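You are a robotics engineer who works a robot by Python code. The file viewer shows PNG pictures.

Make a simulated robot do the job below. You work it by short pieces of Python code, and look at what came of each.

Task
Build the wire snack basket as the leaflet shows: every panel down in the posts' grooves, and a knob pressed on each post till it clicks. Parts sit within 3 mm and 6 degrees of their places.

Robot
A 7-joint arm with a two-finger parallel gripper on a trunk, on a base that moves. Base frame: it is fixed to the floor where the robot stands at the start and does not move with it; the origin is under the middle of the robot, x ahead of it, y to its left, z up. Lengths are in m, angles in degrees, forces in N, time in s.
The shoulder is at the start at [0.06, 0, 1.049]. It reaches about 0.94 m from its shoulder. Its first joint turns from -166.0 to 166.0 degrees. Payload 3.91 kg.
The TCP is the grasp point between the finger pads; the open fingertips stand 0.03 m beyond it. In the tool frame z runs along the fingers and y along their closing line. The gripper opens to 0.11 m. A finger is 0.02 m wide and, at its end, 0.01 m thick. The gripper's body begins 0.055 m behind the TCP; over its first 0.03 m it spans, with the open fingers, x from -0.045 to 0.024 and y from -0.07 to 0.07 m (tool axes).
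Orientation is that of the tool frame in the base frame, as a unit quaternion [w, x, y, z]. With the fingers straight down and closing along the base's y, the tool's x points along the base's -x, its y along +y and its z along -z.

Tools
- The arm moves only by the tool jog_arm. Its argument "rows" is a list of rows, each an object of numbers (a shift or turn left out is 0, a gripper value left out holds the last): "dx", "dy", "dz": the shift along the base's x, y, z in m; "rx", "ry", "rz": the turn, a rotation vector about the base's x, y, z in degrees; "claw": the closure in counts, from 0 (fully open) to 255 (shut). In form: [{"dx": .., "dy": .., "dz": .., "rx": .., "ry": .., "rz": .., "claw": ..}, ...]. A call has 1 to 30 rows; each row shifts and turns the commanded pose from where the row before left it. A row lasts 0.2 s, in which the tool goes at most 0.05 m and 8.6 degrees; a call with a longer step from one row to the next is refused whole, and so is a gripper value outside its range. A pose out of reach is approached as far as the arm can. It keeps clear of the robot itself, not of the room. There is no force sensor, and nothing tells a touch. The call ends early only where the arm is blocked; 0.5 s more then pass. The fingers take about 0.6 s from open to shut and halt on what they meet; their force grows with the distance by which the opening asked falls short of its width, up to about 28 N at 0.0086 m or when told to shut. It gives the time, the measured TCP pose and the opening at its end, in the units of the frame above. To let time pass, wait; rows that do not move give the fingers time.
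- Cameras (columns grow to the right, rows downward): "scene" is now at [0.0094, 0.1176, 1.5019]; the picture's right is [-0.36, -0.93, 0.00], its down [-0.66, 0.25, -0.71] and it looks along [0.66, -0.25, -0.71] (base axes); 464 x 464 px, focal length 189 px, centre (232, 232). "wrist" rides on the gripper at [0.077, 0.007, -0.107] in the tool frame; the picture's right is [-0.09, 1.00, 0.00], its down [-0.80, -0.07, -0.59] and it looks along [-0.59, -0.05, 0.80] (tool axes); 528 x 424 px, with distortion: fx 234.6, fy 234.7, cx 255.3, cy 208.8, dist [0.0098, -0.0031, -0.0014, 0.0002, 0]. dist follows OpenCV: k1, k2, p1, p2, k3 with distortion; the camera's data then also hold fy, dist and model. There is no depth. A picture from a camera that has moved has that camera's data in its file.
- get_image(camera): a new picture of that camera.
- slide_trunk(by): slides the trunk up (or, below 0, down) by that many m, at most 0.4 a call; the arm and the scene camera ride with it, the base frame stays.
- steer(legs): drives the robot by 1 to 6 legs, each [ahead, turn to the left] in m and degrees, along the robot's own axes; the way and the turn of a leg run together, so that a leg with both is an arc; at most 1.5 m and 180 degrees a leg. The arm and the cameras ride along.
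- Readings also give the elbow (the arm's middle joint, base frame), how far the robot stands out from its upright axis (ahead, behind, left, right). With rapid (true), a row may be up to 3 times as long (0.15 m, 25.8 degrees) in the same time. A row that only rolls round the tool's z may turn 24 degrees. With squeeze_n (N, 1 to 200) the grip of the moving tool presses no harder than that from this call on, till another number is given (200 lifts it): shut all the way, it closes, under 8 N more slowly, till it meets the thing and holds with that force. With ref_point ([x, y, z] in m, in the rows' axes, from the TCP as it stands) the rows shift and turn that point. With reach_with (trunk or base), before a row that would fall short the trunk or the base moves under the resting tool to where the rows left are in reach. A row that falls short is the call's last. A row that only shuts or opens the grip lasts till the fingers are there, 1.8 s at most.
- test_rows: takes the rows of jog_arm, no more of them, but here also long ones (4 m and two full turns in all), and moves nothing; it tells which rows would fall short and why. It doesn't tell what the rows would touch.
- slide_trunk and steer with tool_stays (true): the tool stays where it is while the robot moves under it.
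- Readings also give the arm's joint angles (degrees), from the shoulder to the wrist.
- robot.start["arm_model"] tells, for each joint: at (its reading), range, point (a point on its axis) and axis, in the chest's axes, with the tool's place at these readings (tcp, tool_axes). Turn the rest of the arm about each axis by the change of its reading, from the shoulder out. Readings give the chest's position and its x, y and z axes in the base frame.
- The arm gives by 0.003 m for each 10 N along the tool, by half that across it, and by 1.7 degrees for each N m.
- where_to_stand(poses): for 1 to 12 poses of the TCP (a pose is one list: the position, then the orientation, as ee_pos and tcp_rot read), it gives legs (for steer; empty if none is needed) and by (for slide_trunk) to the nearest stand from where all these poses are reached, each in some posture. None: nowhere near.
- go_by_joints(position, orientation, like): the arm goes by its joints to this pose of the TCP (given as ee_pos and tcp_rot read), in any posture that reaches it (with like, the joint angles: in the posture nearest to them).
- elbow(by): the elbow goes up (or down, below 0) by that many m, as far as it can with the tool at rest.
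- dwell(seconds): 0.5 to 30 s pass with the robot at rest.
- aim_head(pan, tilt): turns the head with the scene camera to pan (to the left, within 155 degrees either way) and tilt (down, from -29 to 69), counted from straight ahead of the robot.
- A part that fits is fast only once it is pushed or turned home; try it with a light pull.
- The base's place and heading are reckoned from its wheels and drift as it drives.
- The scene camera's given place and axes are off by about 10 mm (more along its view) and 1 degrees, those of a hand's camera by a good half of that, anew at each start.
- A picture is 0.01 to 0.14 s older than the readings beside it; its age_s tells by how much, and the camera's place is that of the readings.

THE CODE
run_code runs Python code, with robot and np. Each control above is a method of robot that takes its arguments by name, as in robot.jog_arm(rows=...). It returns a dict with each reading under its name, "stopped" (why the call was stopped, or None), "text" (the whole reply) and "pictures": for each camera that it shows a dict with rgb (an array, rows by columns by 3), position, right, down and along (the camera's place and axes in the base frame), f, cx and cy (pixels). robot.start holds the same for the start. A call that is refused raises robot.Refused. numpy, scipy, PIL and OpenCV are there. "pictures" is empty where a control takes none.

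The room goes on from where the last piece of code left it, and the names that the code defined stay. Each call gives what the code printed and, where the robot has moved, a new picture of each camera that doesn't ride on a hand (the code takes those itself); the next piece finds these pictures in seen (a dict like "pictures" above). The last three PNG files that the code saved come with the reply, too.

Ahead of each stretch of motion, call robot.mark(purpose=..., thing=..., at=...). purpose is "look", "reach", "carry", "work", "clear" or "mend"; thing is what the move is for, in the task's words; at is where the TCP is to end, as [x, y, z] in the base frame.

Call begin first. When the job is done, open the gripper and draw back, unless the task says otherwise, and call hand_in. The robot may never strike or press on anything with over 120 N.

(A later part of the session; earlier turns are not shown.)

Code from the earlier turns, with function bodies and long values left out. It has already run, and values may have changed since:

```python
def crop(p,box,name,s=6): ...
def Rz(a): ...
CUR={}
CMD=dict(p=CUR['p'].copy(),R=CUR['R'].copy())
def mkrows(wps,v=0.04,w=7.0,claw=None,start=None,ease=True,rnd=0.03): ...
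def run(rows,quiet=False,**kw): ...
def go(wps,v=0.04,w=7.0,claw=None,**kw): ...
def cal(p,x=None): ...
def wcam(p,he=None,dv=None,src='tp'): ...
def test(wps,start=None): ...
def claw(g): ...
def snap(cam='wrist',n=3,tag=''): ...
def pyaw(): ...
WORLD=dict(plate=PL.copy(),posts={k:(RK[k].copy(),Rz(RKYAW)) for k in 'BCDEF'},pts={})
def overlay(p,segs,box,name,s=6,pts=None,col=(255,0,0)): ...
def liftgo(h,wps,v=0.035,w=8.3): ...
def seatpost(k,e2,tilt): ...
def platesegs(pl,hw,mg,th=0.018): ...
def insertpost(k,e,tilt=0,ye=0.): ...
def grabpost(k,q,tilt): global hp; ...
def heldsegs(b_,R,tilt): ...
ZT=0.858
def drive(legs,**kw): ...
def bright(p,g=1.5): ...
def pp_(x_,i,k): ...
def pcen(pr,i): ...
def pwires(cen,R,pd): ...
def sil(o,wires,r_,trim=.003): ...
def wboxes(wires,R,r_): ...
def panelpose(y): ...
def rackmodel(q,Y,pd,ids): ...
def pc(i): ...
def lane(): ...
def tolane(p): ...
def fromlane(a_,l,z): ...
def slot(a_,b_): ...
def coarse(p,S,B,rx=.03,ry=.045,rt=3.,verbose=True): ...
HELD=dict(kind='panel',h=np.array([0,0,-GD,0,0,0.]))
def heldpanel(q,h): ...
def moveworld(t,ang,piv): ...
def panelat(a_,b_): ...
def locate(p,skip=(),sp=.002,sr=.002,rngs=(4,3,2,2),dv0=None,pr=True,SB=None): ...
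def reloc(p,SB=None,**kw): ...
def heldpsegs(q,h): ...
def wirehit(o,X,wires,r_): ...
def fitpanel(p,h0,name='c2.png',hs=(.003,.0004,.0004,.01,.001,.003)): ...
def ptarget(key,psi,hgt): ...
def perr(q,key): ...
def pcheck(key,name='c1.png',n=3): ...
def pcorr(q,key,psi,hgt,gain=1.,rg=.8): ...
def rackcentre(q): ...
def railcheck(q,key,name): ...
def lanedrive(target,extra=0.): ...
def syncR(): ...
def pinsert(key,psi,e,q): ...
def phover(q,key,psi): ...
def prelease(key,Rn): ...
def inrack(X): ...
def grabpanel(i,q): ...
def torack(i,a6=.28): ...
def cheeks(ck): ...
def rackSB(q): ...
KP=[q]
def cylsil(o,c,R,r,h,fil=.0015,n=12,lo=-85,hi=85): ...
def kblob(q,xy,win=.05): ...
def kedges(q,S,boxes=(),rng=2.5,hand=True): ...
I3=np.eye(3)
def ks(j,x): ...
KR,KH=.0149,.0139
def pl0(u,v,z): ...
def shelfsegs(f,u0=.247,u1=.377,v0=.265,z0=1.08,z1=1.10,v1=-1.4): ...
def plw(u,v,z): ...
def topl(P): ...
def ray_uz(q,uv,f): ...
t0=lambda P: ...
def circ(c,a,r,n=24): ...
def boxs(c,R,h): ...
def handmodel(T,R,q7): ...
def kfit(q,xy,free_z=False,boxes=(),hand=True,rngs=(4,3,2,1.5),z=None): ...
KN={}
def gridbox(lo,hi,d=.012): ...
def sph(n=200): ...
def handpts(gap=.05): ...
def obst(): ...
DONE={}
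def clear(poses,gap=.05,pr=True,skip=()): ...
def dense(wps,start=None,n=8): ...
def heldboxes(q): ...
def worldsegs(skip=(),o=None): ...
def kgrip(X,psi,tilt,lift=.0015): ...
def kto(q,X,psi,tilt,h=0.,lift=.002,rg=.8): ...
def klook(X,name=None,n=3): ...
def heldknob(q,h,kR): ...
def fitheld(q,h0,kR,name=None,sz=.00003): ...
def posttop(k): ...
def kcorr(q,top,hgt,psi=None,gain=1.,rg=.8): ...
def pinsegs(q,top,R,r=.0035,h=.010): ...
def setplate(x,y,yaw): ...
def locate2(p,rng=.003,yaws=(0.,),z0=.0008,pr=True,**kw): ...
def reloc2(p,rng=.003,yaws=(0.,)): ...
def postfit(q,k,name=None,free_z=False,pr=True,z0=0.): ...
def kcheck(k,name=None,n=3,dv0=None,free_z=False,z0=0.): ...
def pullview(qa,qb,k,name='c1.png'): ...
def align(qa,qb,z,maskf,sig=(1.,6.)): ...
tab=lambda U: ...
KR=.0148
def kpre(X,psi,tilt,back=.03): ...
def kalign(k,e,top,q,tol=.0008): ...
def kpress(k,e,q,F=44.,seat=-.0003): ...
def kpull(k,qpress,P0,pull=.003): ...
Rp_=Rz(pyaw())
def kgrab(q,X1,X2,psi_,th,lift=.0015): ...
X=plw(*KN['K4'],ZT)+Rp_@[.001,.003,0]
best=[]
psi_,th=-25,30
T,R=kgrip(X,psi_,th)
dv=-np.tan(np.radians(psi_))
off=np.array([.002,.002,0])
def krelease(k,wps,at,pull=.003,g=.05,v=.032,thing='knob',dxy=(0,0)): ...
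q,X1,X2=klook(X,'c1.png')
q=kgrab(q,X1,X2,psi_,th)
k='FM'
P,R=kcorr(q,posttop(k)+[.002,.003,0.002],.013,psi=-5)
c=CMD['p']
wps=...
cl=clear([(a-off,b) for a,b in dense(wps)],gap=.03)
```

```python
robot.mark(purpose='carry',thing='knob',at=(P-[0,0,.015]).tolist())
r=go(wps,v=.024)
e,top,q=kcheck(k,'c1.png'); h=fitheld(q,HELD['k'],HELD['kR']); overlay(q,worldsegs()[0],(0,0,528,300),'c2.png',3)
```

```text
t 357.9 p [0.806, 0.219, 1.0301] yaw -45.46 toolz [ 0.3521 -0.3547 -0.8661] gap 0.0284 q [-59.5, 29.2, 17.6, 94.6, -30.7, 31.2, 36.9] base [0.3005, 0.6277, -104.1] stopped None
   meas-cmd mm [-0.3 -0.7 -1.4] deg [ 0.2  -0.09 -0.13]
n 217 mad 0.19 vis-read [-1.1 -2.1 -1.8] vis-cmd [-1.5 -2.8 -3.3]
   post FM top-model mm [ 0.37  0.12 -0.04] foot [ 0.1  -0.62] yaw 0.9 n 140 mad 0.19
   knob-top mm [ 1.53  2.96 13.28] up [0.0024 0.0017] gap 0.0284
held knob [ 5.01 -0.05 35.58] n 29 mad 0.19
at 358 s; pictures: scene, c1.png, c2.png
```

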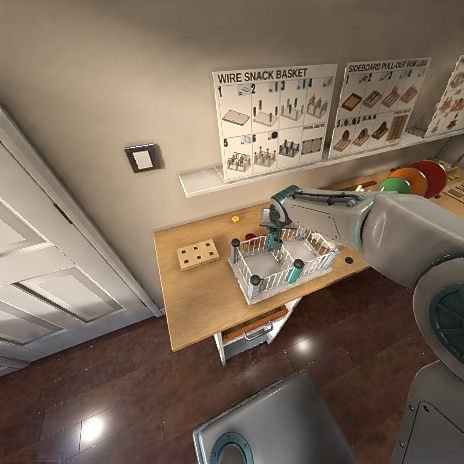

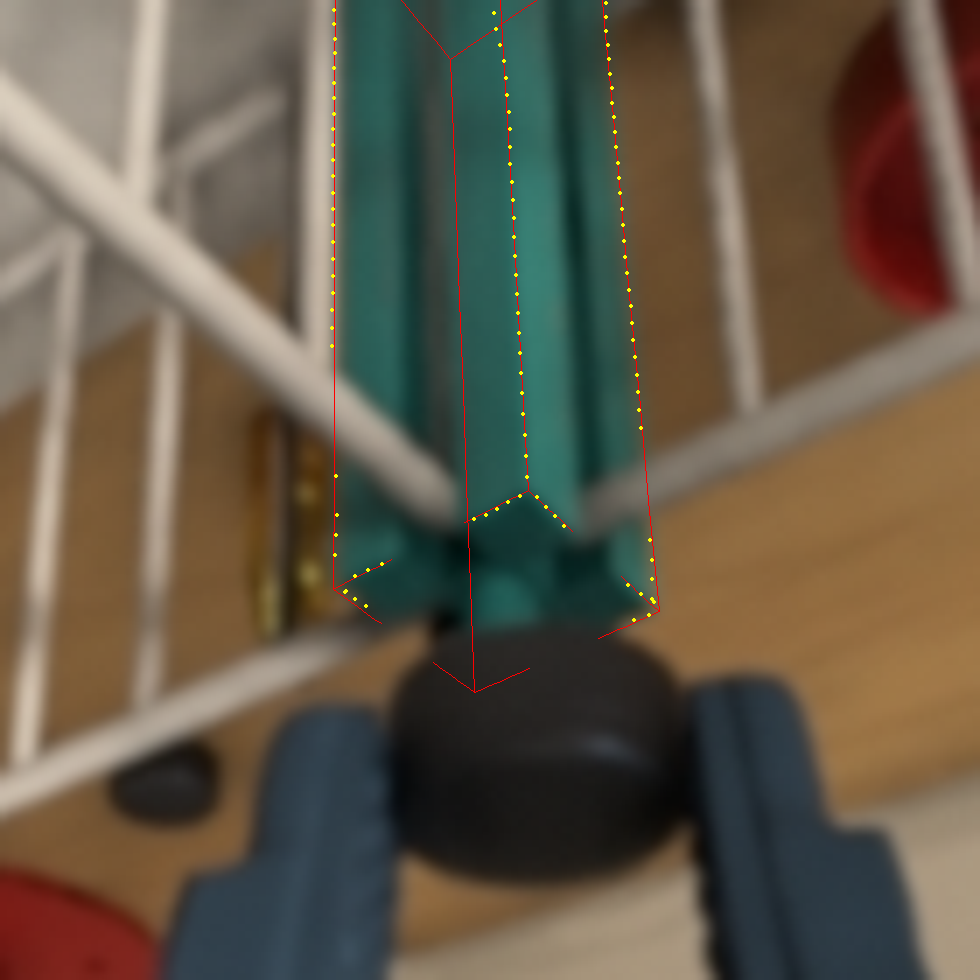

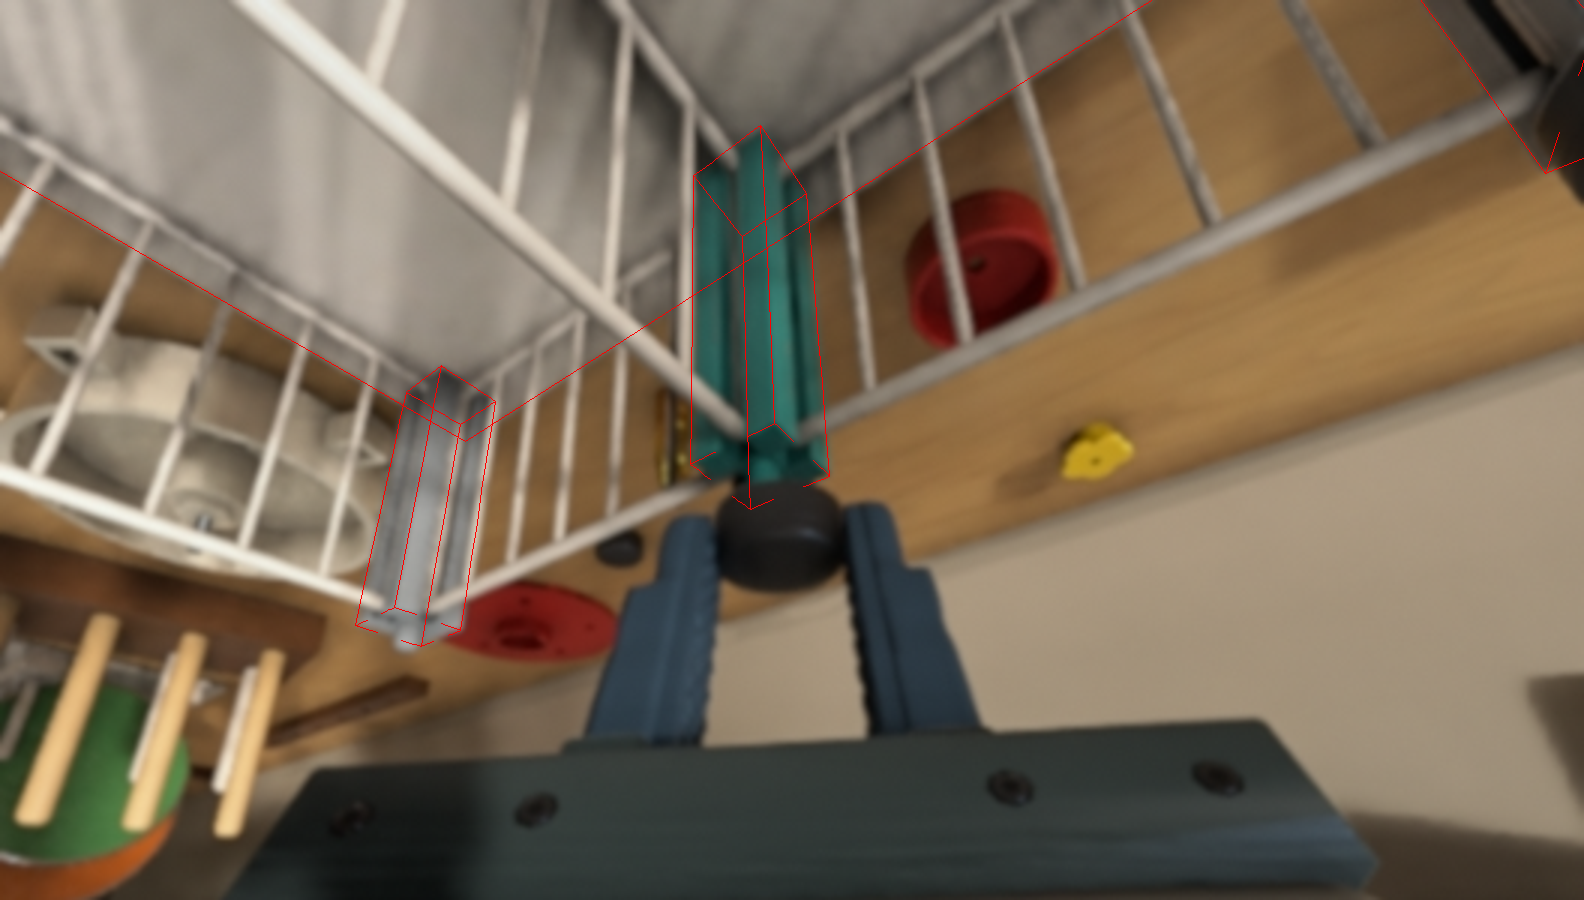

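```python
e,top,q=kalign(k,e,top,q,tol=.0011)
if e[2]<.0035:
    e,qpress,P0=kpress(k,e,q,seat=-.001)
    if e[2]<.001: q=kpull(k,qpress,P0)
```

```text
n 218 mad 0.20 vis-read [ 0.2 -2.6 -2.5] vis-cmd [-2.  -3.2 -2.4]
   post FM top-model mm [ 0.32  0.01 -0.08] foot [ 0.42 -0.57] yaw 0.8 n 141 mad 0.17
   knob-top mm [-0.28  0.1  11.44] up [0.0022 0.0015] gap 0.0284
n 219 mad 0.19 vis-read [-0.8 -2.3 -2.5] vis-cmd [-1.4 -3.7 -2.8]
   post FM top-model mm [ 0.31  0.04 -0.03] foot [ 0.44 -0.67] yaw 0.9 n 119 mad 0.14
   knob-top mm [ 0.41 -0.53  1.54] up [0.0031 0.0017] gap 0.0284
n 236 mad 0.19 vis-read [-0.3 -1.2 -1.8] vis-cmd [-2.6 -2.7  7.6]
   post FM top-model mm [ 0.71 -0.74  0.01] foot [ 0.55 -0.58] yaw 0.5 n 119 mad 0.11
   knob-top mm [ 1.   -0.97 -2.04] up [-0.006   0.0134] gap 0.0284
   give mm 10.4 -> 39 N None
held knob [ 5.01  0.18 35.58] n 28 mad 0.30
hand rose [-2.78  1.76  2.53] read [-1.1  1.7  0.8] vis-cmd [-3.4 -3.  -3.3]
at 362 s; pictures: scene, c1.png, c2.png
```

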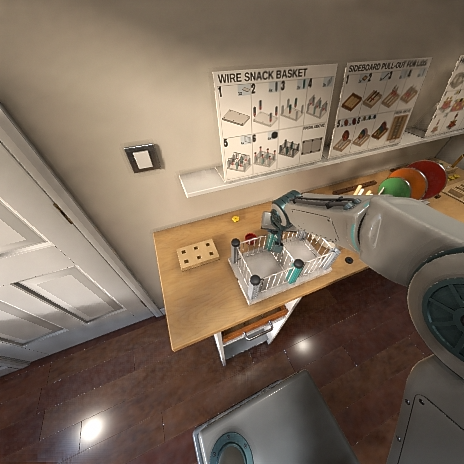

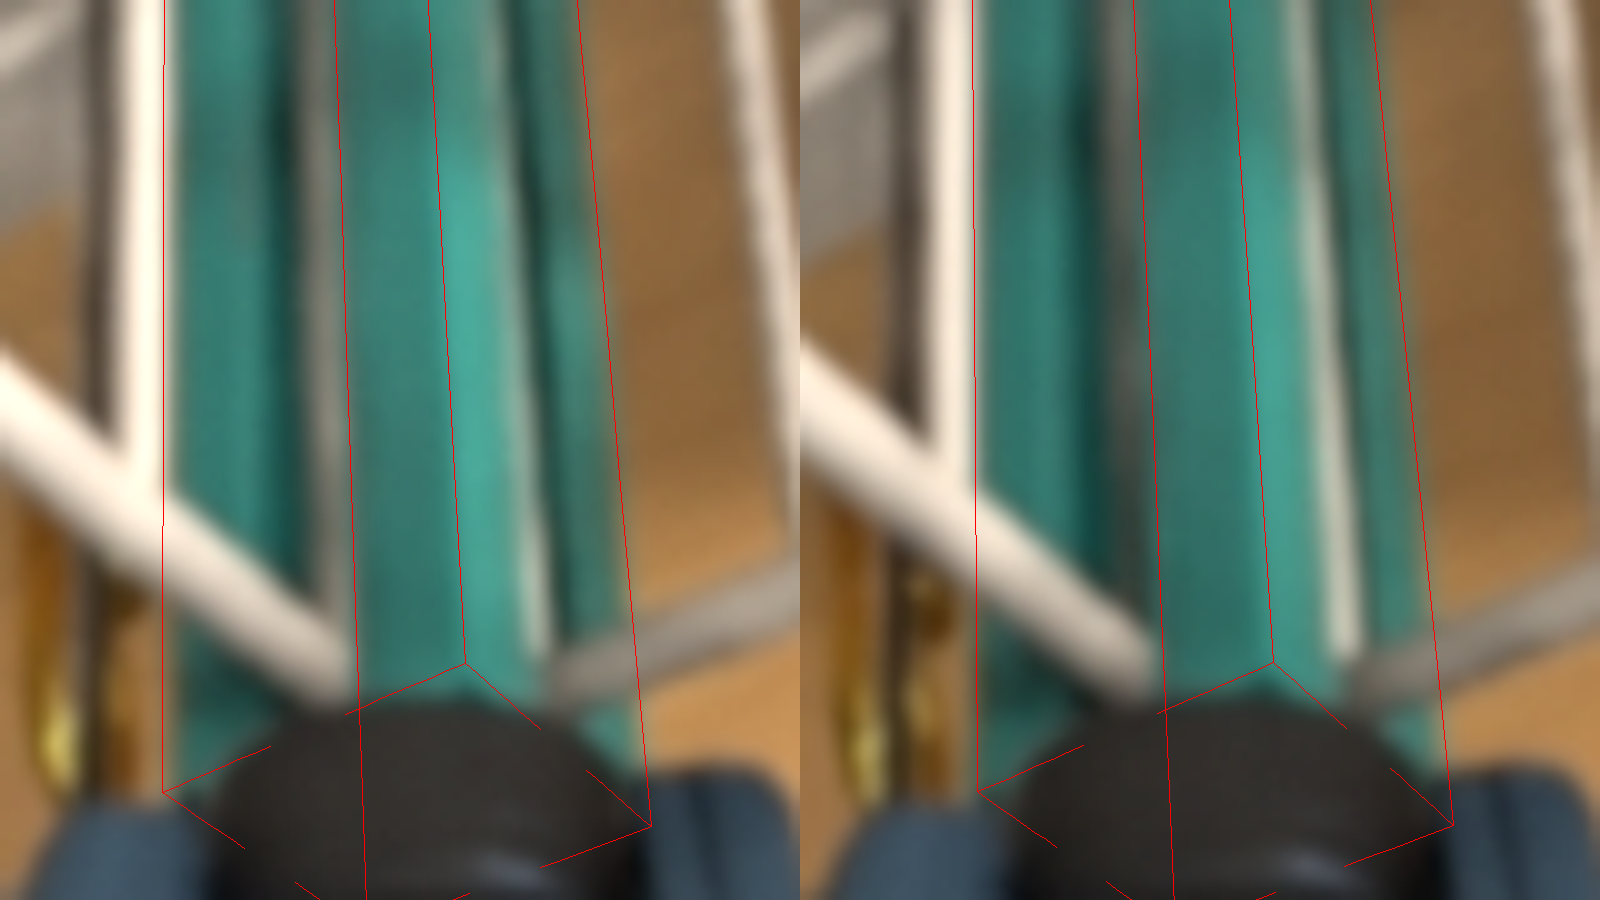

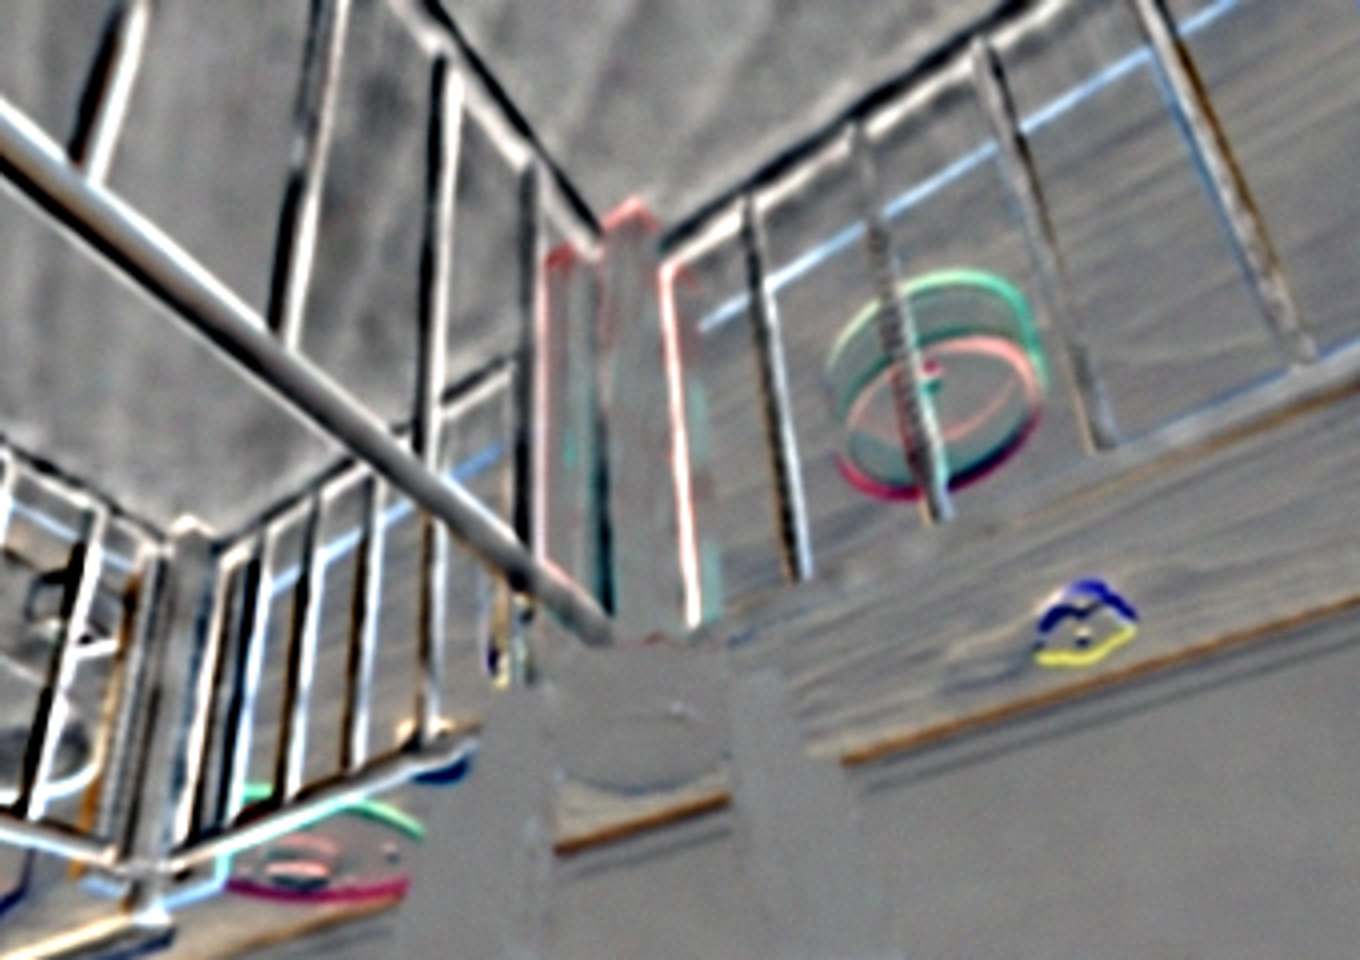

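```python
qp1=q
r=go([(CMD['p']+[.0005,-.0005,.0025],CMD['R'])],v=.005,quiet=True)
p=snap(n=4); q,S,m=locate2(p,rng=.002,skip=(k,),pr=False); KP.append(q); print('hand rose',((q['T']-qpress['T'])*1000).round(2),'read',((q['tp']-qpress['tp'])*1000).round(1),'vis-cmd',((q['T']-CMD['p'])*1000).round(1))
pullview(qp1,q,k,'c1.png')
A=qp1['rgb'].astype(float); B_=q['rgb'].astype(float); B_*=A[20:240,100:450].mean()/B_[20:240,100:450].mean()
crop(np.clip(128+(B_-A)*3,0,255).astype(np.uint8),(100,0,440,240),'c2.png',4)
```

```text
hand rose [-1.42 -0.67  2.51] read [0.  0.4 3.6] vis-cmd [-2.5 -4.9 -5.8]
at 363 s; pictures: scene, c1.png, c2.png
```

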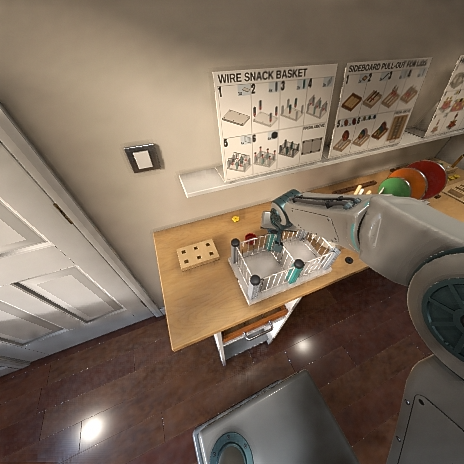

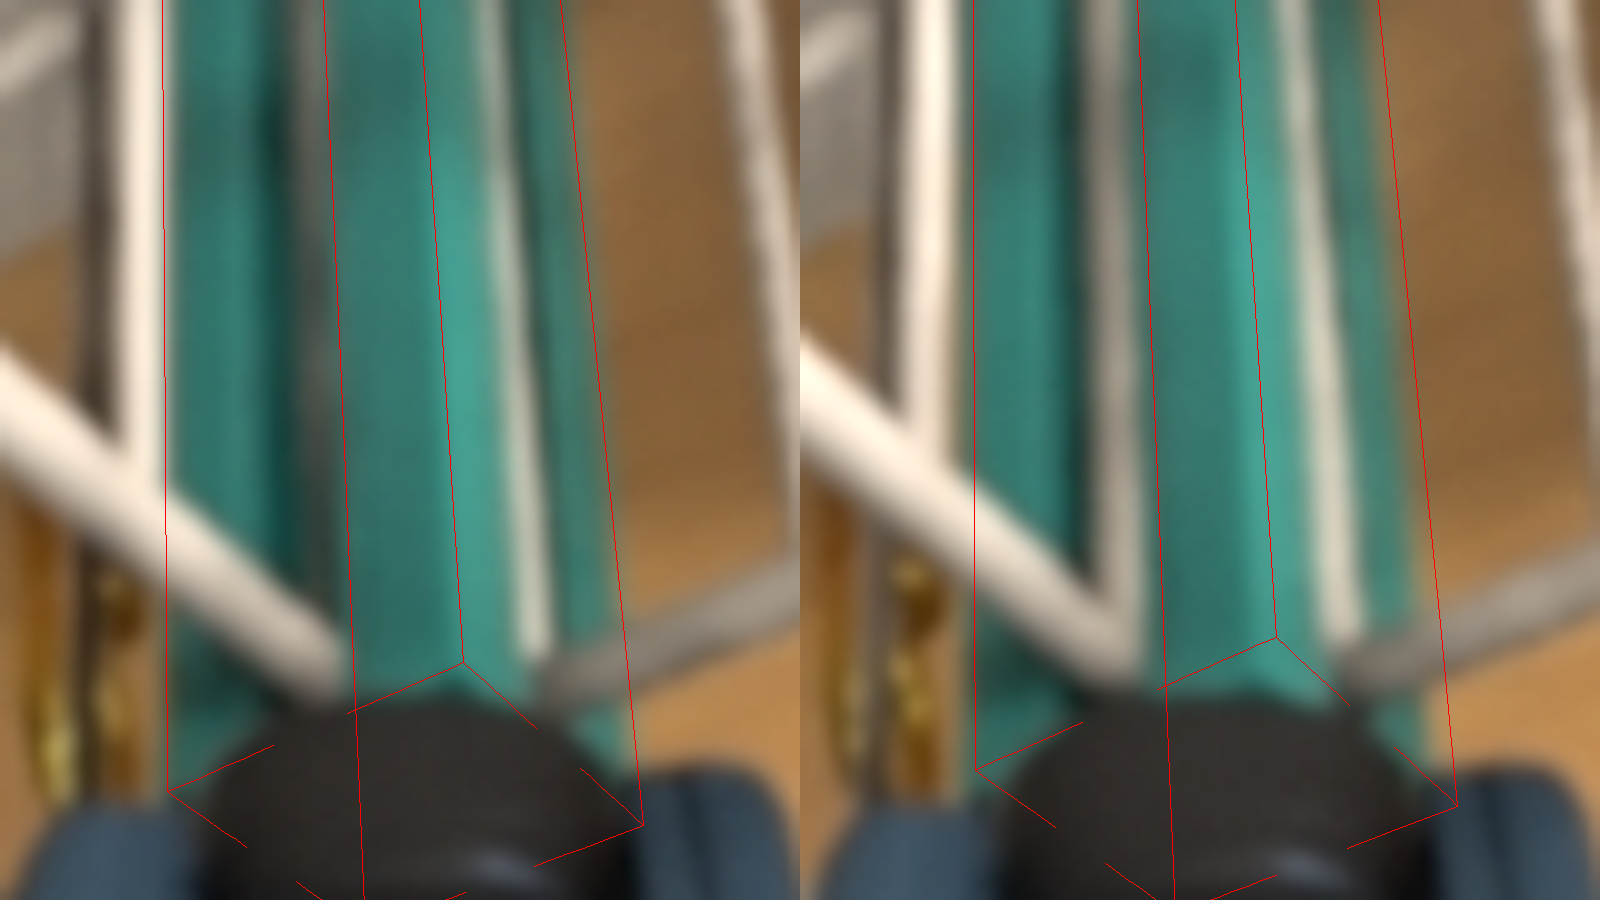

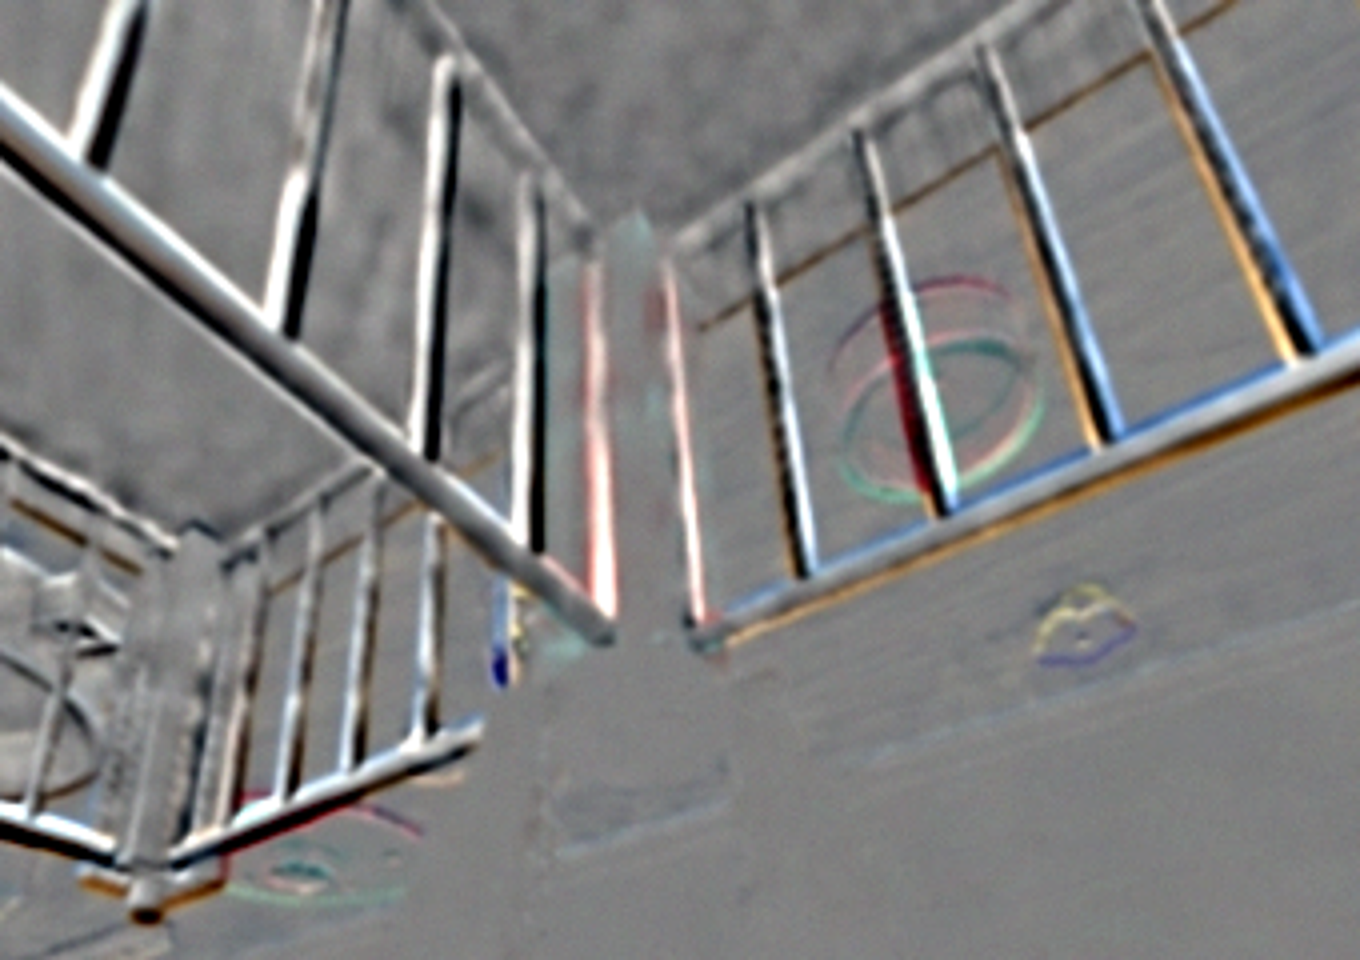

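```python
DONE[k]=1; psi_,th=25,20; Rp_=Rz(pyaw()); X=plw(*KN['K5'],ZT); T,R=kgrip(X,psi_,th); fw=Rz(CUR['r']['robot x, y, heading'][2])@np.array([.25,0,0])
W1=T+Rp_@[-.075,-.03,.165]; print(topl(W1),topl(W1-fw))
cl=clear(dense([(CMD['p']+[0,0,.0245],CMD['R']),(W1-fw,R),(W1,R),(kpre(X,psi_,th,.09)[0],R),(T,R)])[8:])
assert cl[0][1][0]>.009
r=krelease('FM',[(W1-fw,R)],None,pull=.0055,v=.026,dxy=(0,.0005))
syncR(); robot.mark(purpose='reach',thing='knob',at=T.tolist())
r=drive([[.25,0.]]); syncR()
p=snap(n=4); q,S,m=reloc2(p,rng=.004); KP.append(q); print(WORLD['plate'])
overlay(q,S+cylsil(q['position'],plw(*KN['K5'],ZT),I3,KR,KH),(0,0,528,300),'c1.png',3,pts=m[2])
```

```text
[ 0.1356 -0.2365  1.0561] [0.1291 0.0134 1.0561]
[(('finger', 'FM'), (0.018, 0)), (('body', 'bowl'), (0.032, 31)), (('finger', 'basket'), (0.034, 0)), (('body', 'shelf'), (0.035, 26)), (('body', 'FR'), (0.043, 27))]
t 366.6 p [0.8666, 0.2003, 1.0549] yaw 9.17 toolz [ 0.3353  0.0566 -0.9404] gap 0.0508 q [-46.6, 50.0, 44.8, 60.8, -22.7, 63.5, -31.5] base [0.3005, 0.6277, -104.1] stopped None
   meas-cmd mm [-1.  -2.5 -1.2] deg [ 0.11  0.14 -0.18]
t 368.8 p [0.8003, -0.0383, 1.0544] yaw 8.60 toolz [ 0.3396  0.0532 -0.9391] gap 0.0508 q [-46.5, 49.9, 44.8, 61.1, -22.7, 63.2, -31.4] base [0.2356, 0.3908, -104.5] stopped None
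   meas-cmd mm [ 1.3  1.5 -0.9] deg [ 0.04 -0.18 -0.24]
scores [65, 56, 53, 50, 49, 47, 47, 44, 42]
n 140 mad px 0.33 vis-read mm [ 3.5 -3.5  3.8] deg [ 0.14 -0.01  0.48] vis-cmd [ 3.9 -3.1  3.5] sd [0.33 0.46 0.52 1.67 1.37 0.74]
n 140 mad px 0.34 vis-read mm [0.  0.  3.8] deg [ 0.14 -0.    0.01] vis-cmd [0.4 0.5 3.6] sd [0.32 0.44 0.51 1.62 1.37 0.69]
[  0.7384   0.2287   0.879  -16.0785   0.1505   0.15  ]
at 369 s; pictures: scene, c1.png
```

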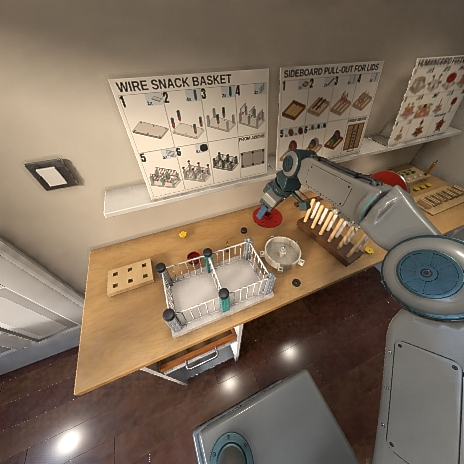

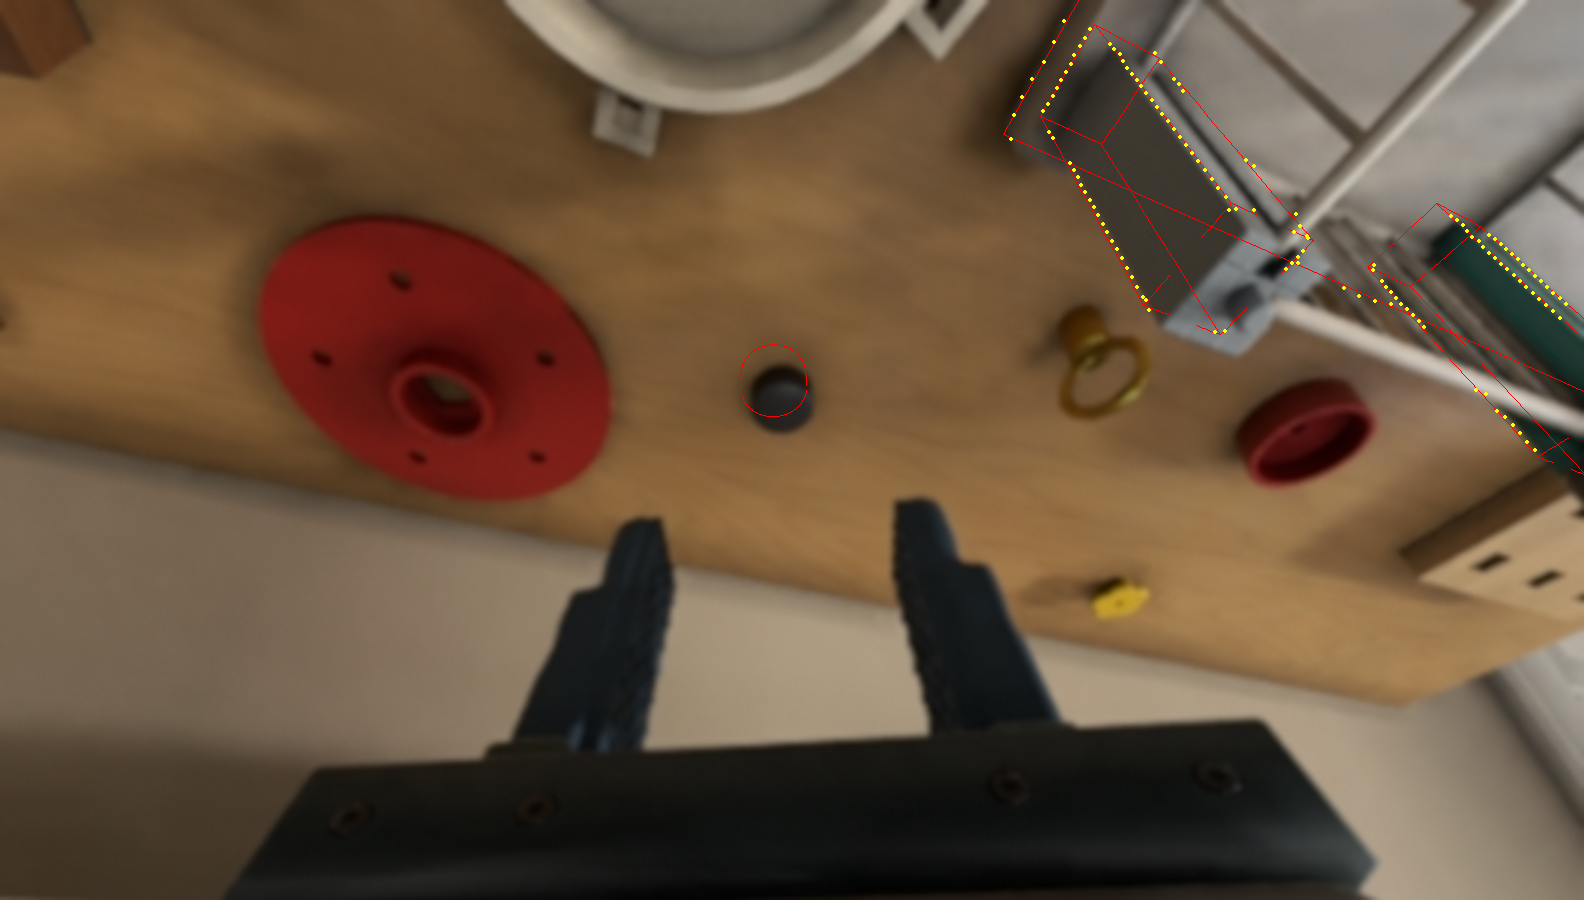

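```python
setplate(.7396,.2246,-15.5963)
q=wcam(p); X,S,m=kfit(q,kblob(q,plw(*KN['K5'],0)[:2],.02)); dX=X-plw(*KN['K5'],ZT); print(dX*1000); moveworld(np.r_[dX[:2],0],0.,X)
q,S,m=reloc2(p,rng=.002,yaws=(-.4,0,.4)); KP[-1]=q; print(WORLD['plate'])
X,S2,m2=kfit(q,X); print(topl(X))
overlay(q,S+S2,(200,0,528,200),'c1.png',4,pts=m[2])
```

```text
[3.3863 6.3211 0.0003]
scores [115, 114, 113, 93, 72, 54, 53, 53, 52, 52, 52, 52, 50, 50, 50, 49, 47, 47, 45, 44, 44, 43, 43, 37, 36, 33, 21]
n 165 mad px 0.17 vis-read mm [ 3.6 -1.3 -0.6] deg [-0.07  0.11  0.15] vis-cmd [ 4.  -0.9 -0.8] sd [0.29 0.34 0.42 1.14 1.14 0.66]
n 166 mad px 0.17 vis-read mm [ 0.   0.  -0.6] deg [-0.07  0.11  0.  ] vis-cmd [ 0.4  0.4 -0.8] sd [0.28 0.32 0.41 1.14 1.13 0.62]
[  0.7401   0.2324   0.879  -15.7493   0.1505   0.15  ]
[ 0.2199 -0.2041  0.858 ]
at 369 s; pictures: c1.png
```

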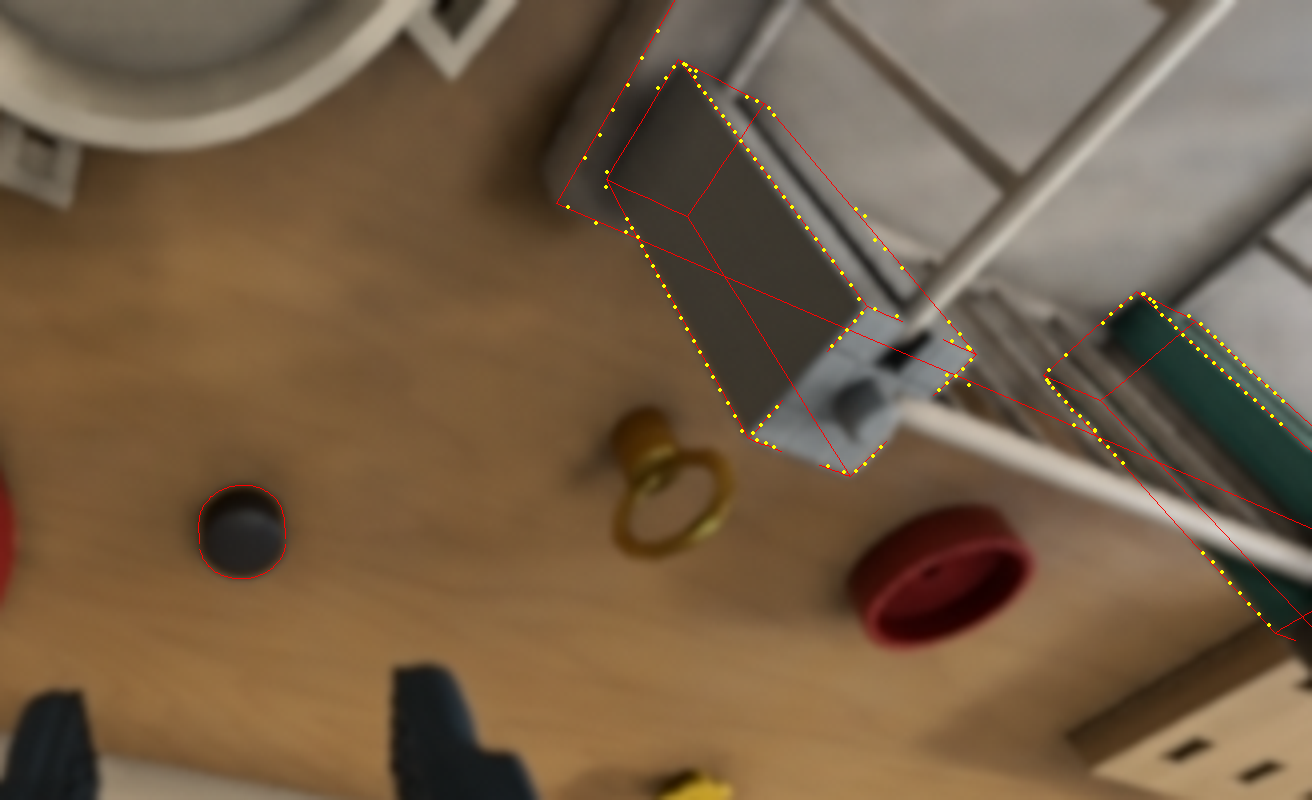

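```python
ps=snap('scene',n=4); qs=cal(ps); crop(ps,(250,220,320,290),'c1.png',12)
qf=[a for a in KP if abs(a['cp']-[.8063,.2197,1.0315]).max()<.001][0]; crop(qf,(0,90,140,210),'c2.png',7)
T,R=kgrip(X,psi_,th); wps=[(kpre(X,psi_,th,.09)[0],R),(kpre(X,psi_,th,.028)[0],R)]
clear(dense(wps+[(T,R)])); test(wps+[(T+Rz(pyaw())@[.004,0,0],R)]); print(topl(T+R@[.084,.007,-.117]))
```

```text
[(('body', 'shelf'), (0.032, 11)), (('body', 'bowl'), (0.034, 23)), (('cam', 'bowl'), (0.045, 23)), (('body', 'FR'), (0.046, 10)), (('wrist', 'shelf'), (0.046, 23))]
every row is in reach
[ 0.1027 -0.2511  0.9723]
at 369 s; pictures: scene, c1.png, c2.png
```

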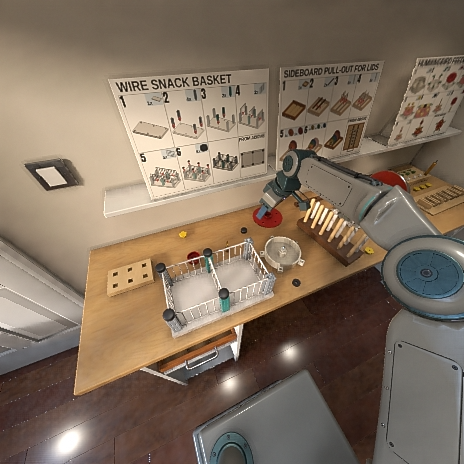

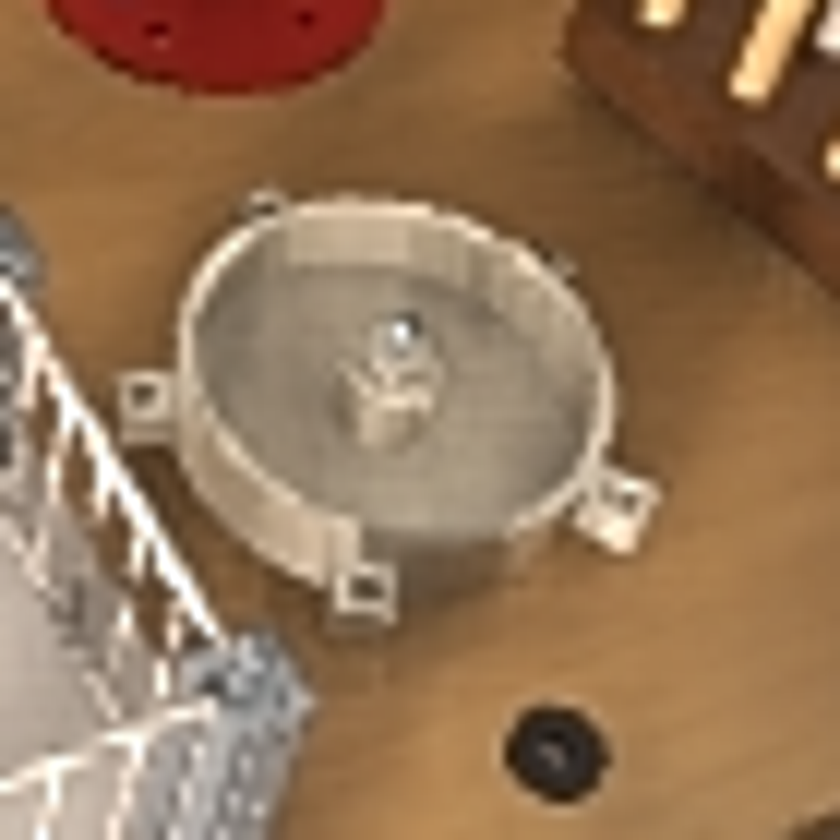

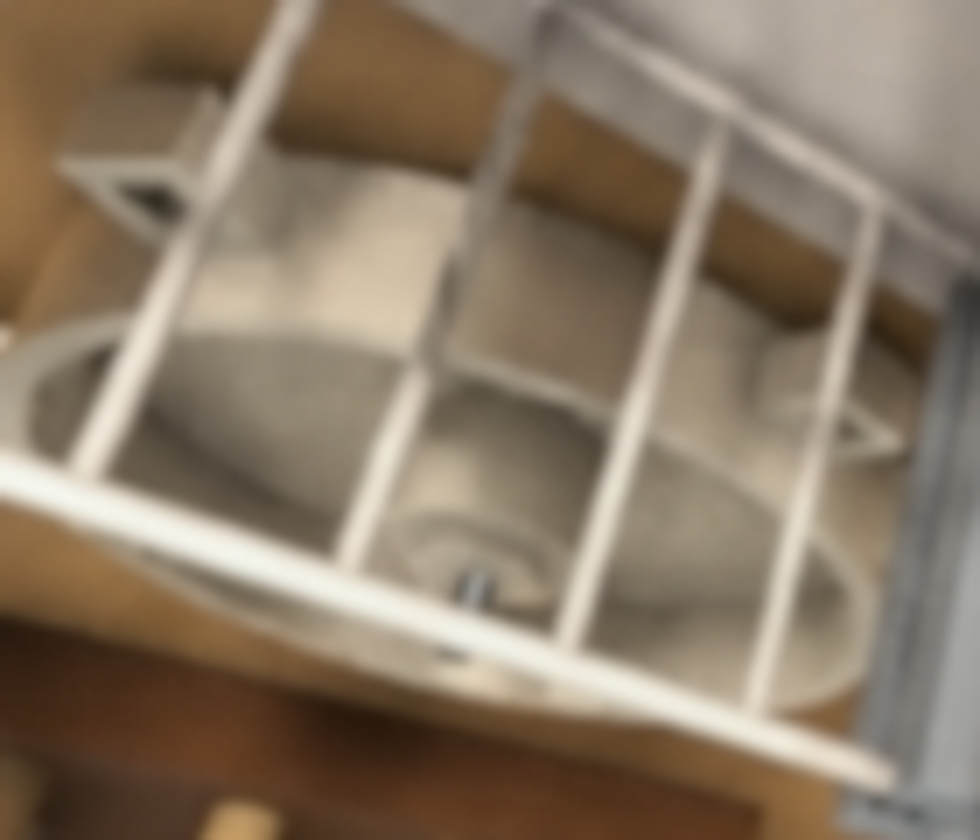

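```python
r=go(wps,v=.028)
q,X1,X2=klook(X,None); KP.append(q); print(topl(X1),topl(X2)); assert np.linalg.norm(X2-X)<.006
q=kgrab(q,X1,X2,psi_,th)
k='FR'; P,R=kcorr(q,posttop(k),.0135,psi=5); c=CMD['p']; Rp_=Rz(pyaw())
wps=[(c+Rp_@[-.005,0,.02],CMD['R']),(c+Rp_@[-.04,-.003,.09],CMD['R']),(P+Rp_@[.04,-.02,.014],R),(P+[0,0,.012],R),(P,R)]
cl=clear(dense(wps),gap=.03); test(wps)
```

```text
t 371.3 p [0.8785, -0.0248, 0.9169] yaw 9.15 toolz [ 0.3333  0.0584 -0.941 ] gap 0.0508 q [-58.0, 66.7, 39.4, 48.0, -26.6, 57.4, -30.9] base [0.2356, 0.3907, -104.5] stopped None
   meas-cmd mm [-1.4  1.6 -0.5] deg [ 0.21  0.26 -0.01]
knob in tool (table) [ 2.8  -1.64 61.6 ] (size) [ 3.2  -1.6  60.71] dz 0.7 n 30 read-cmd [-1.4  1.6 -0.5]
[ 0.2202 -0.2036  0.858 ] [ 0.2195 -0.2039  0.8587]
knob in tool (table) [ 4.54  0.35 34.12] (size) [ 4.49  0.35 34.22] dz -0.07 n 38 read-cmd [-0.2  1.4 -0.6]
   low corner above table 2.06
   gap 0.0289 None
held knob [ 4.23  0.04 34.3 ] n 30 mad 0.10
[(('finger', 'FR'), (0.006, 39)), (('finger', 'basket'), (0.017, 39)), (('body', 'shelf'), (0.035, 11)), (('body', 'bowl'), (0.035, 0)), (('body', 'FR'), (0.039, 13))]
every row is in reach
at 374 s; pictures: scene, c1.png, c2.png
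```

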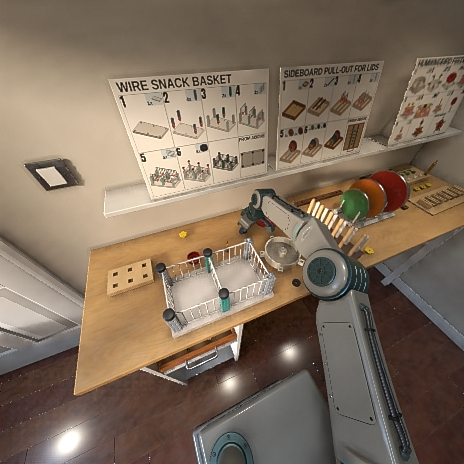

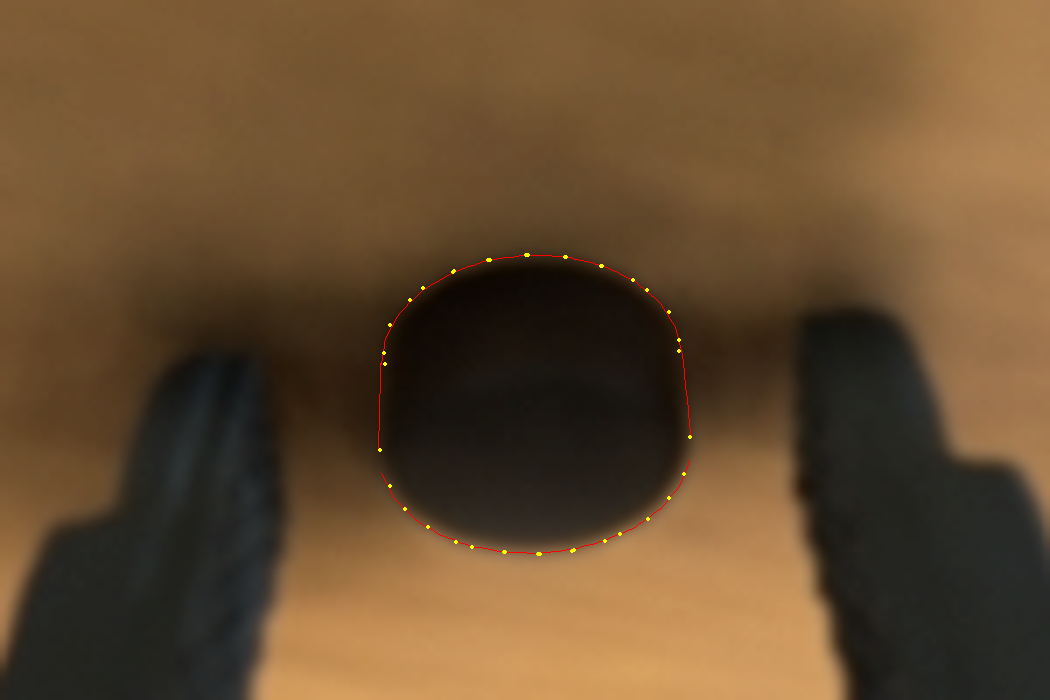

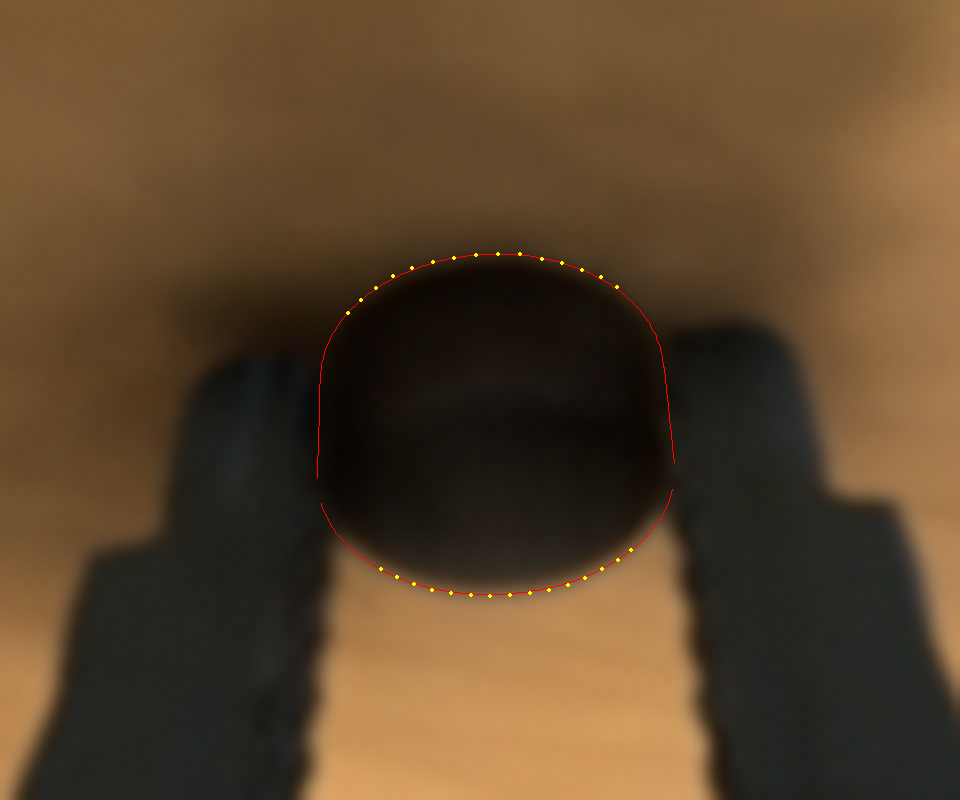

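```python
robot.mark(purpose='carry',thing='knob',at=(P-[0,0,.0135]).tolist())
r=go(wps,v=.026)
e,top,q=kcheck(k,'c1.png'); h=fitheld(q,HELD['k'],HELD['kR']); overlay(q,worldsegs()[0],(0,0,528,300),'c2.png',3)
```

```text
t 376.1 p [0.7649, 0.0658, 1.0309] yaw 14.13 toolz [ 0.3294  0.0804 -0.9408] gap 0.0289 q [-42.3, 39.1, 48.4, 87.4, -20.9, 49.4, -27.7] base [0.2356, 0.3907, -104.5] stopped None
   meas-cmd mm [0.2 1.  1.4] deg [-0.11  0.34 -0.2 ]
n 250 mad 0.29 vis-read [-0.2  0.9 -0.3] vis-cmd [0.  1.9 1.1]
   post FR top-model mm [-0.02 -0.4  -0.01] foot [0.04 0.53] yaw -0.7 n 132 mad 0.35
   knob-top mm [ 0.38  1.3  15.2 ] up [0.0053 0.0014] gap 0.0289
held knob [ 3.86  0.05 34.44] n 28 mad 0.20
at 376 s; pictures: scene, c1.png, c2.png
```

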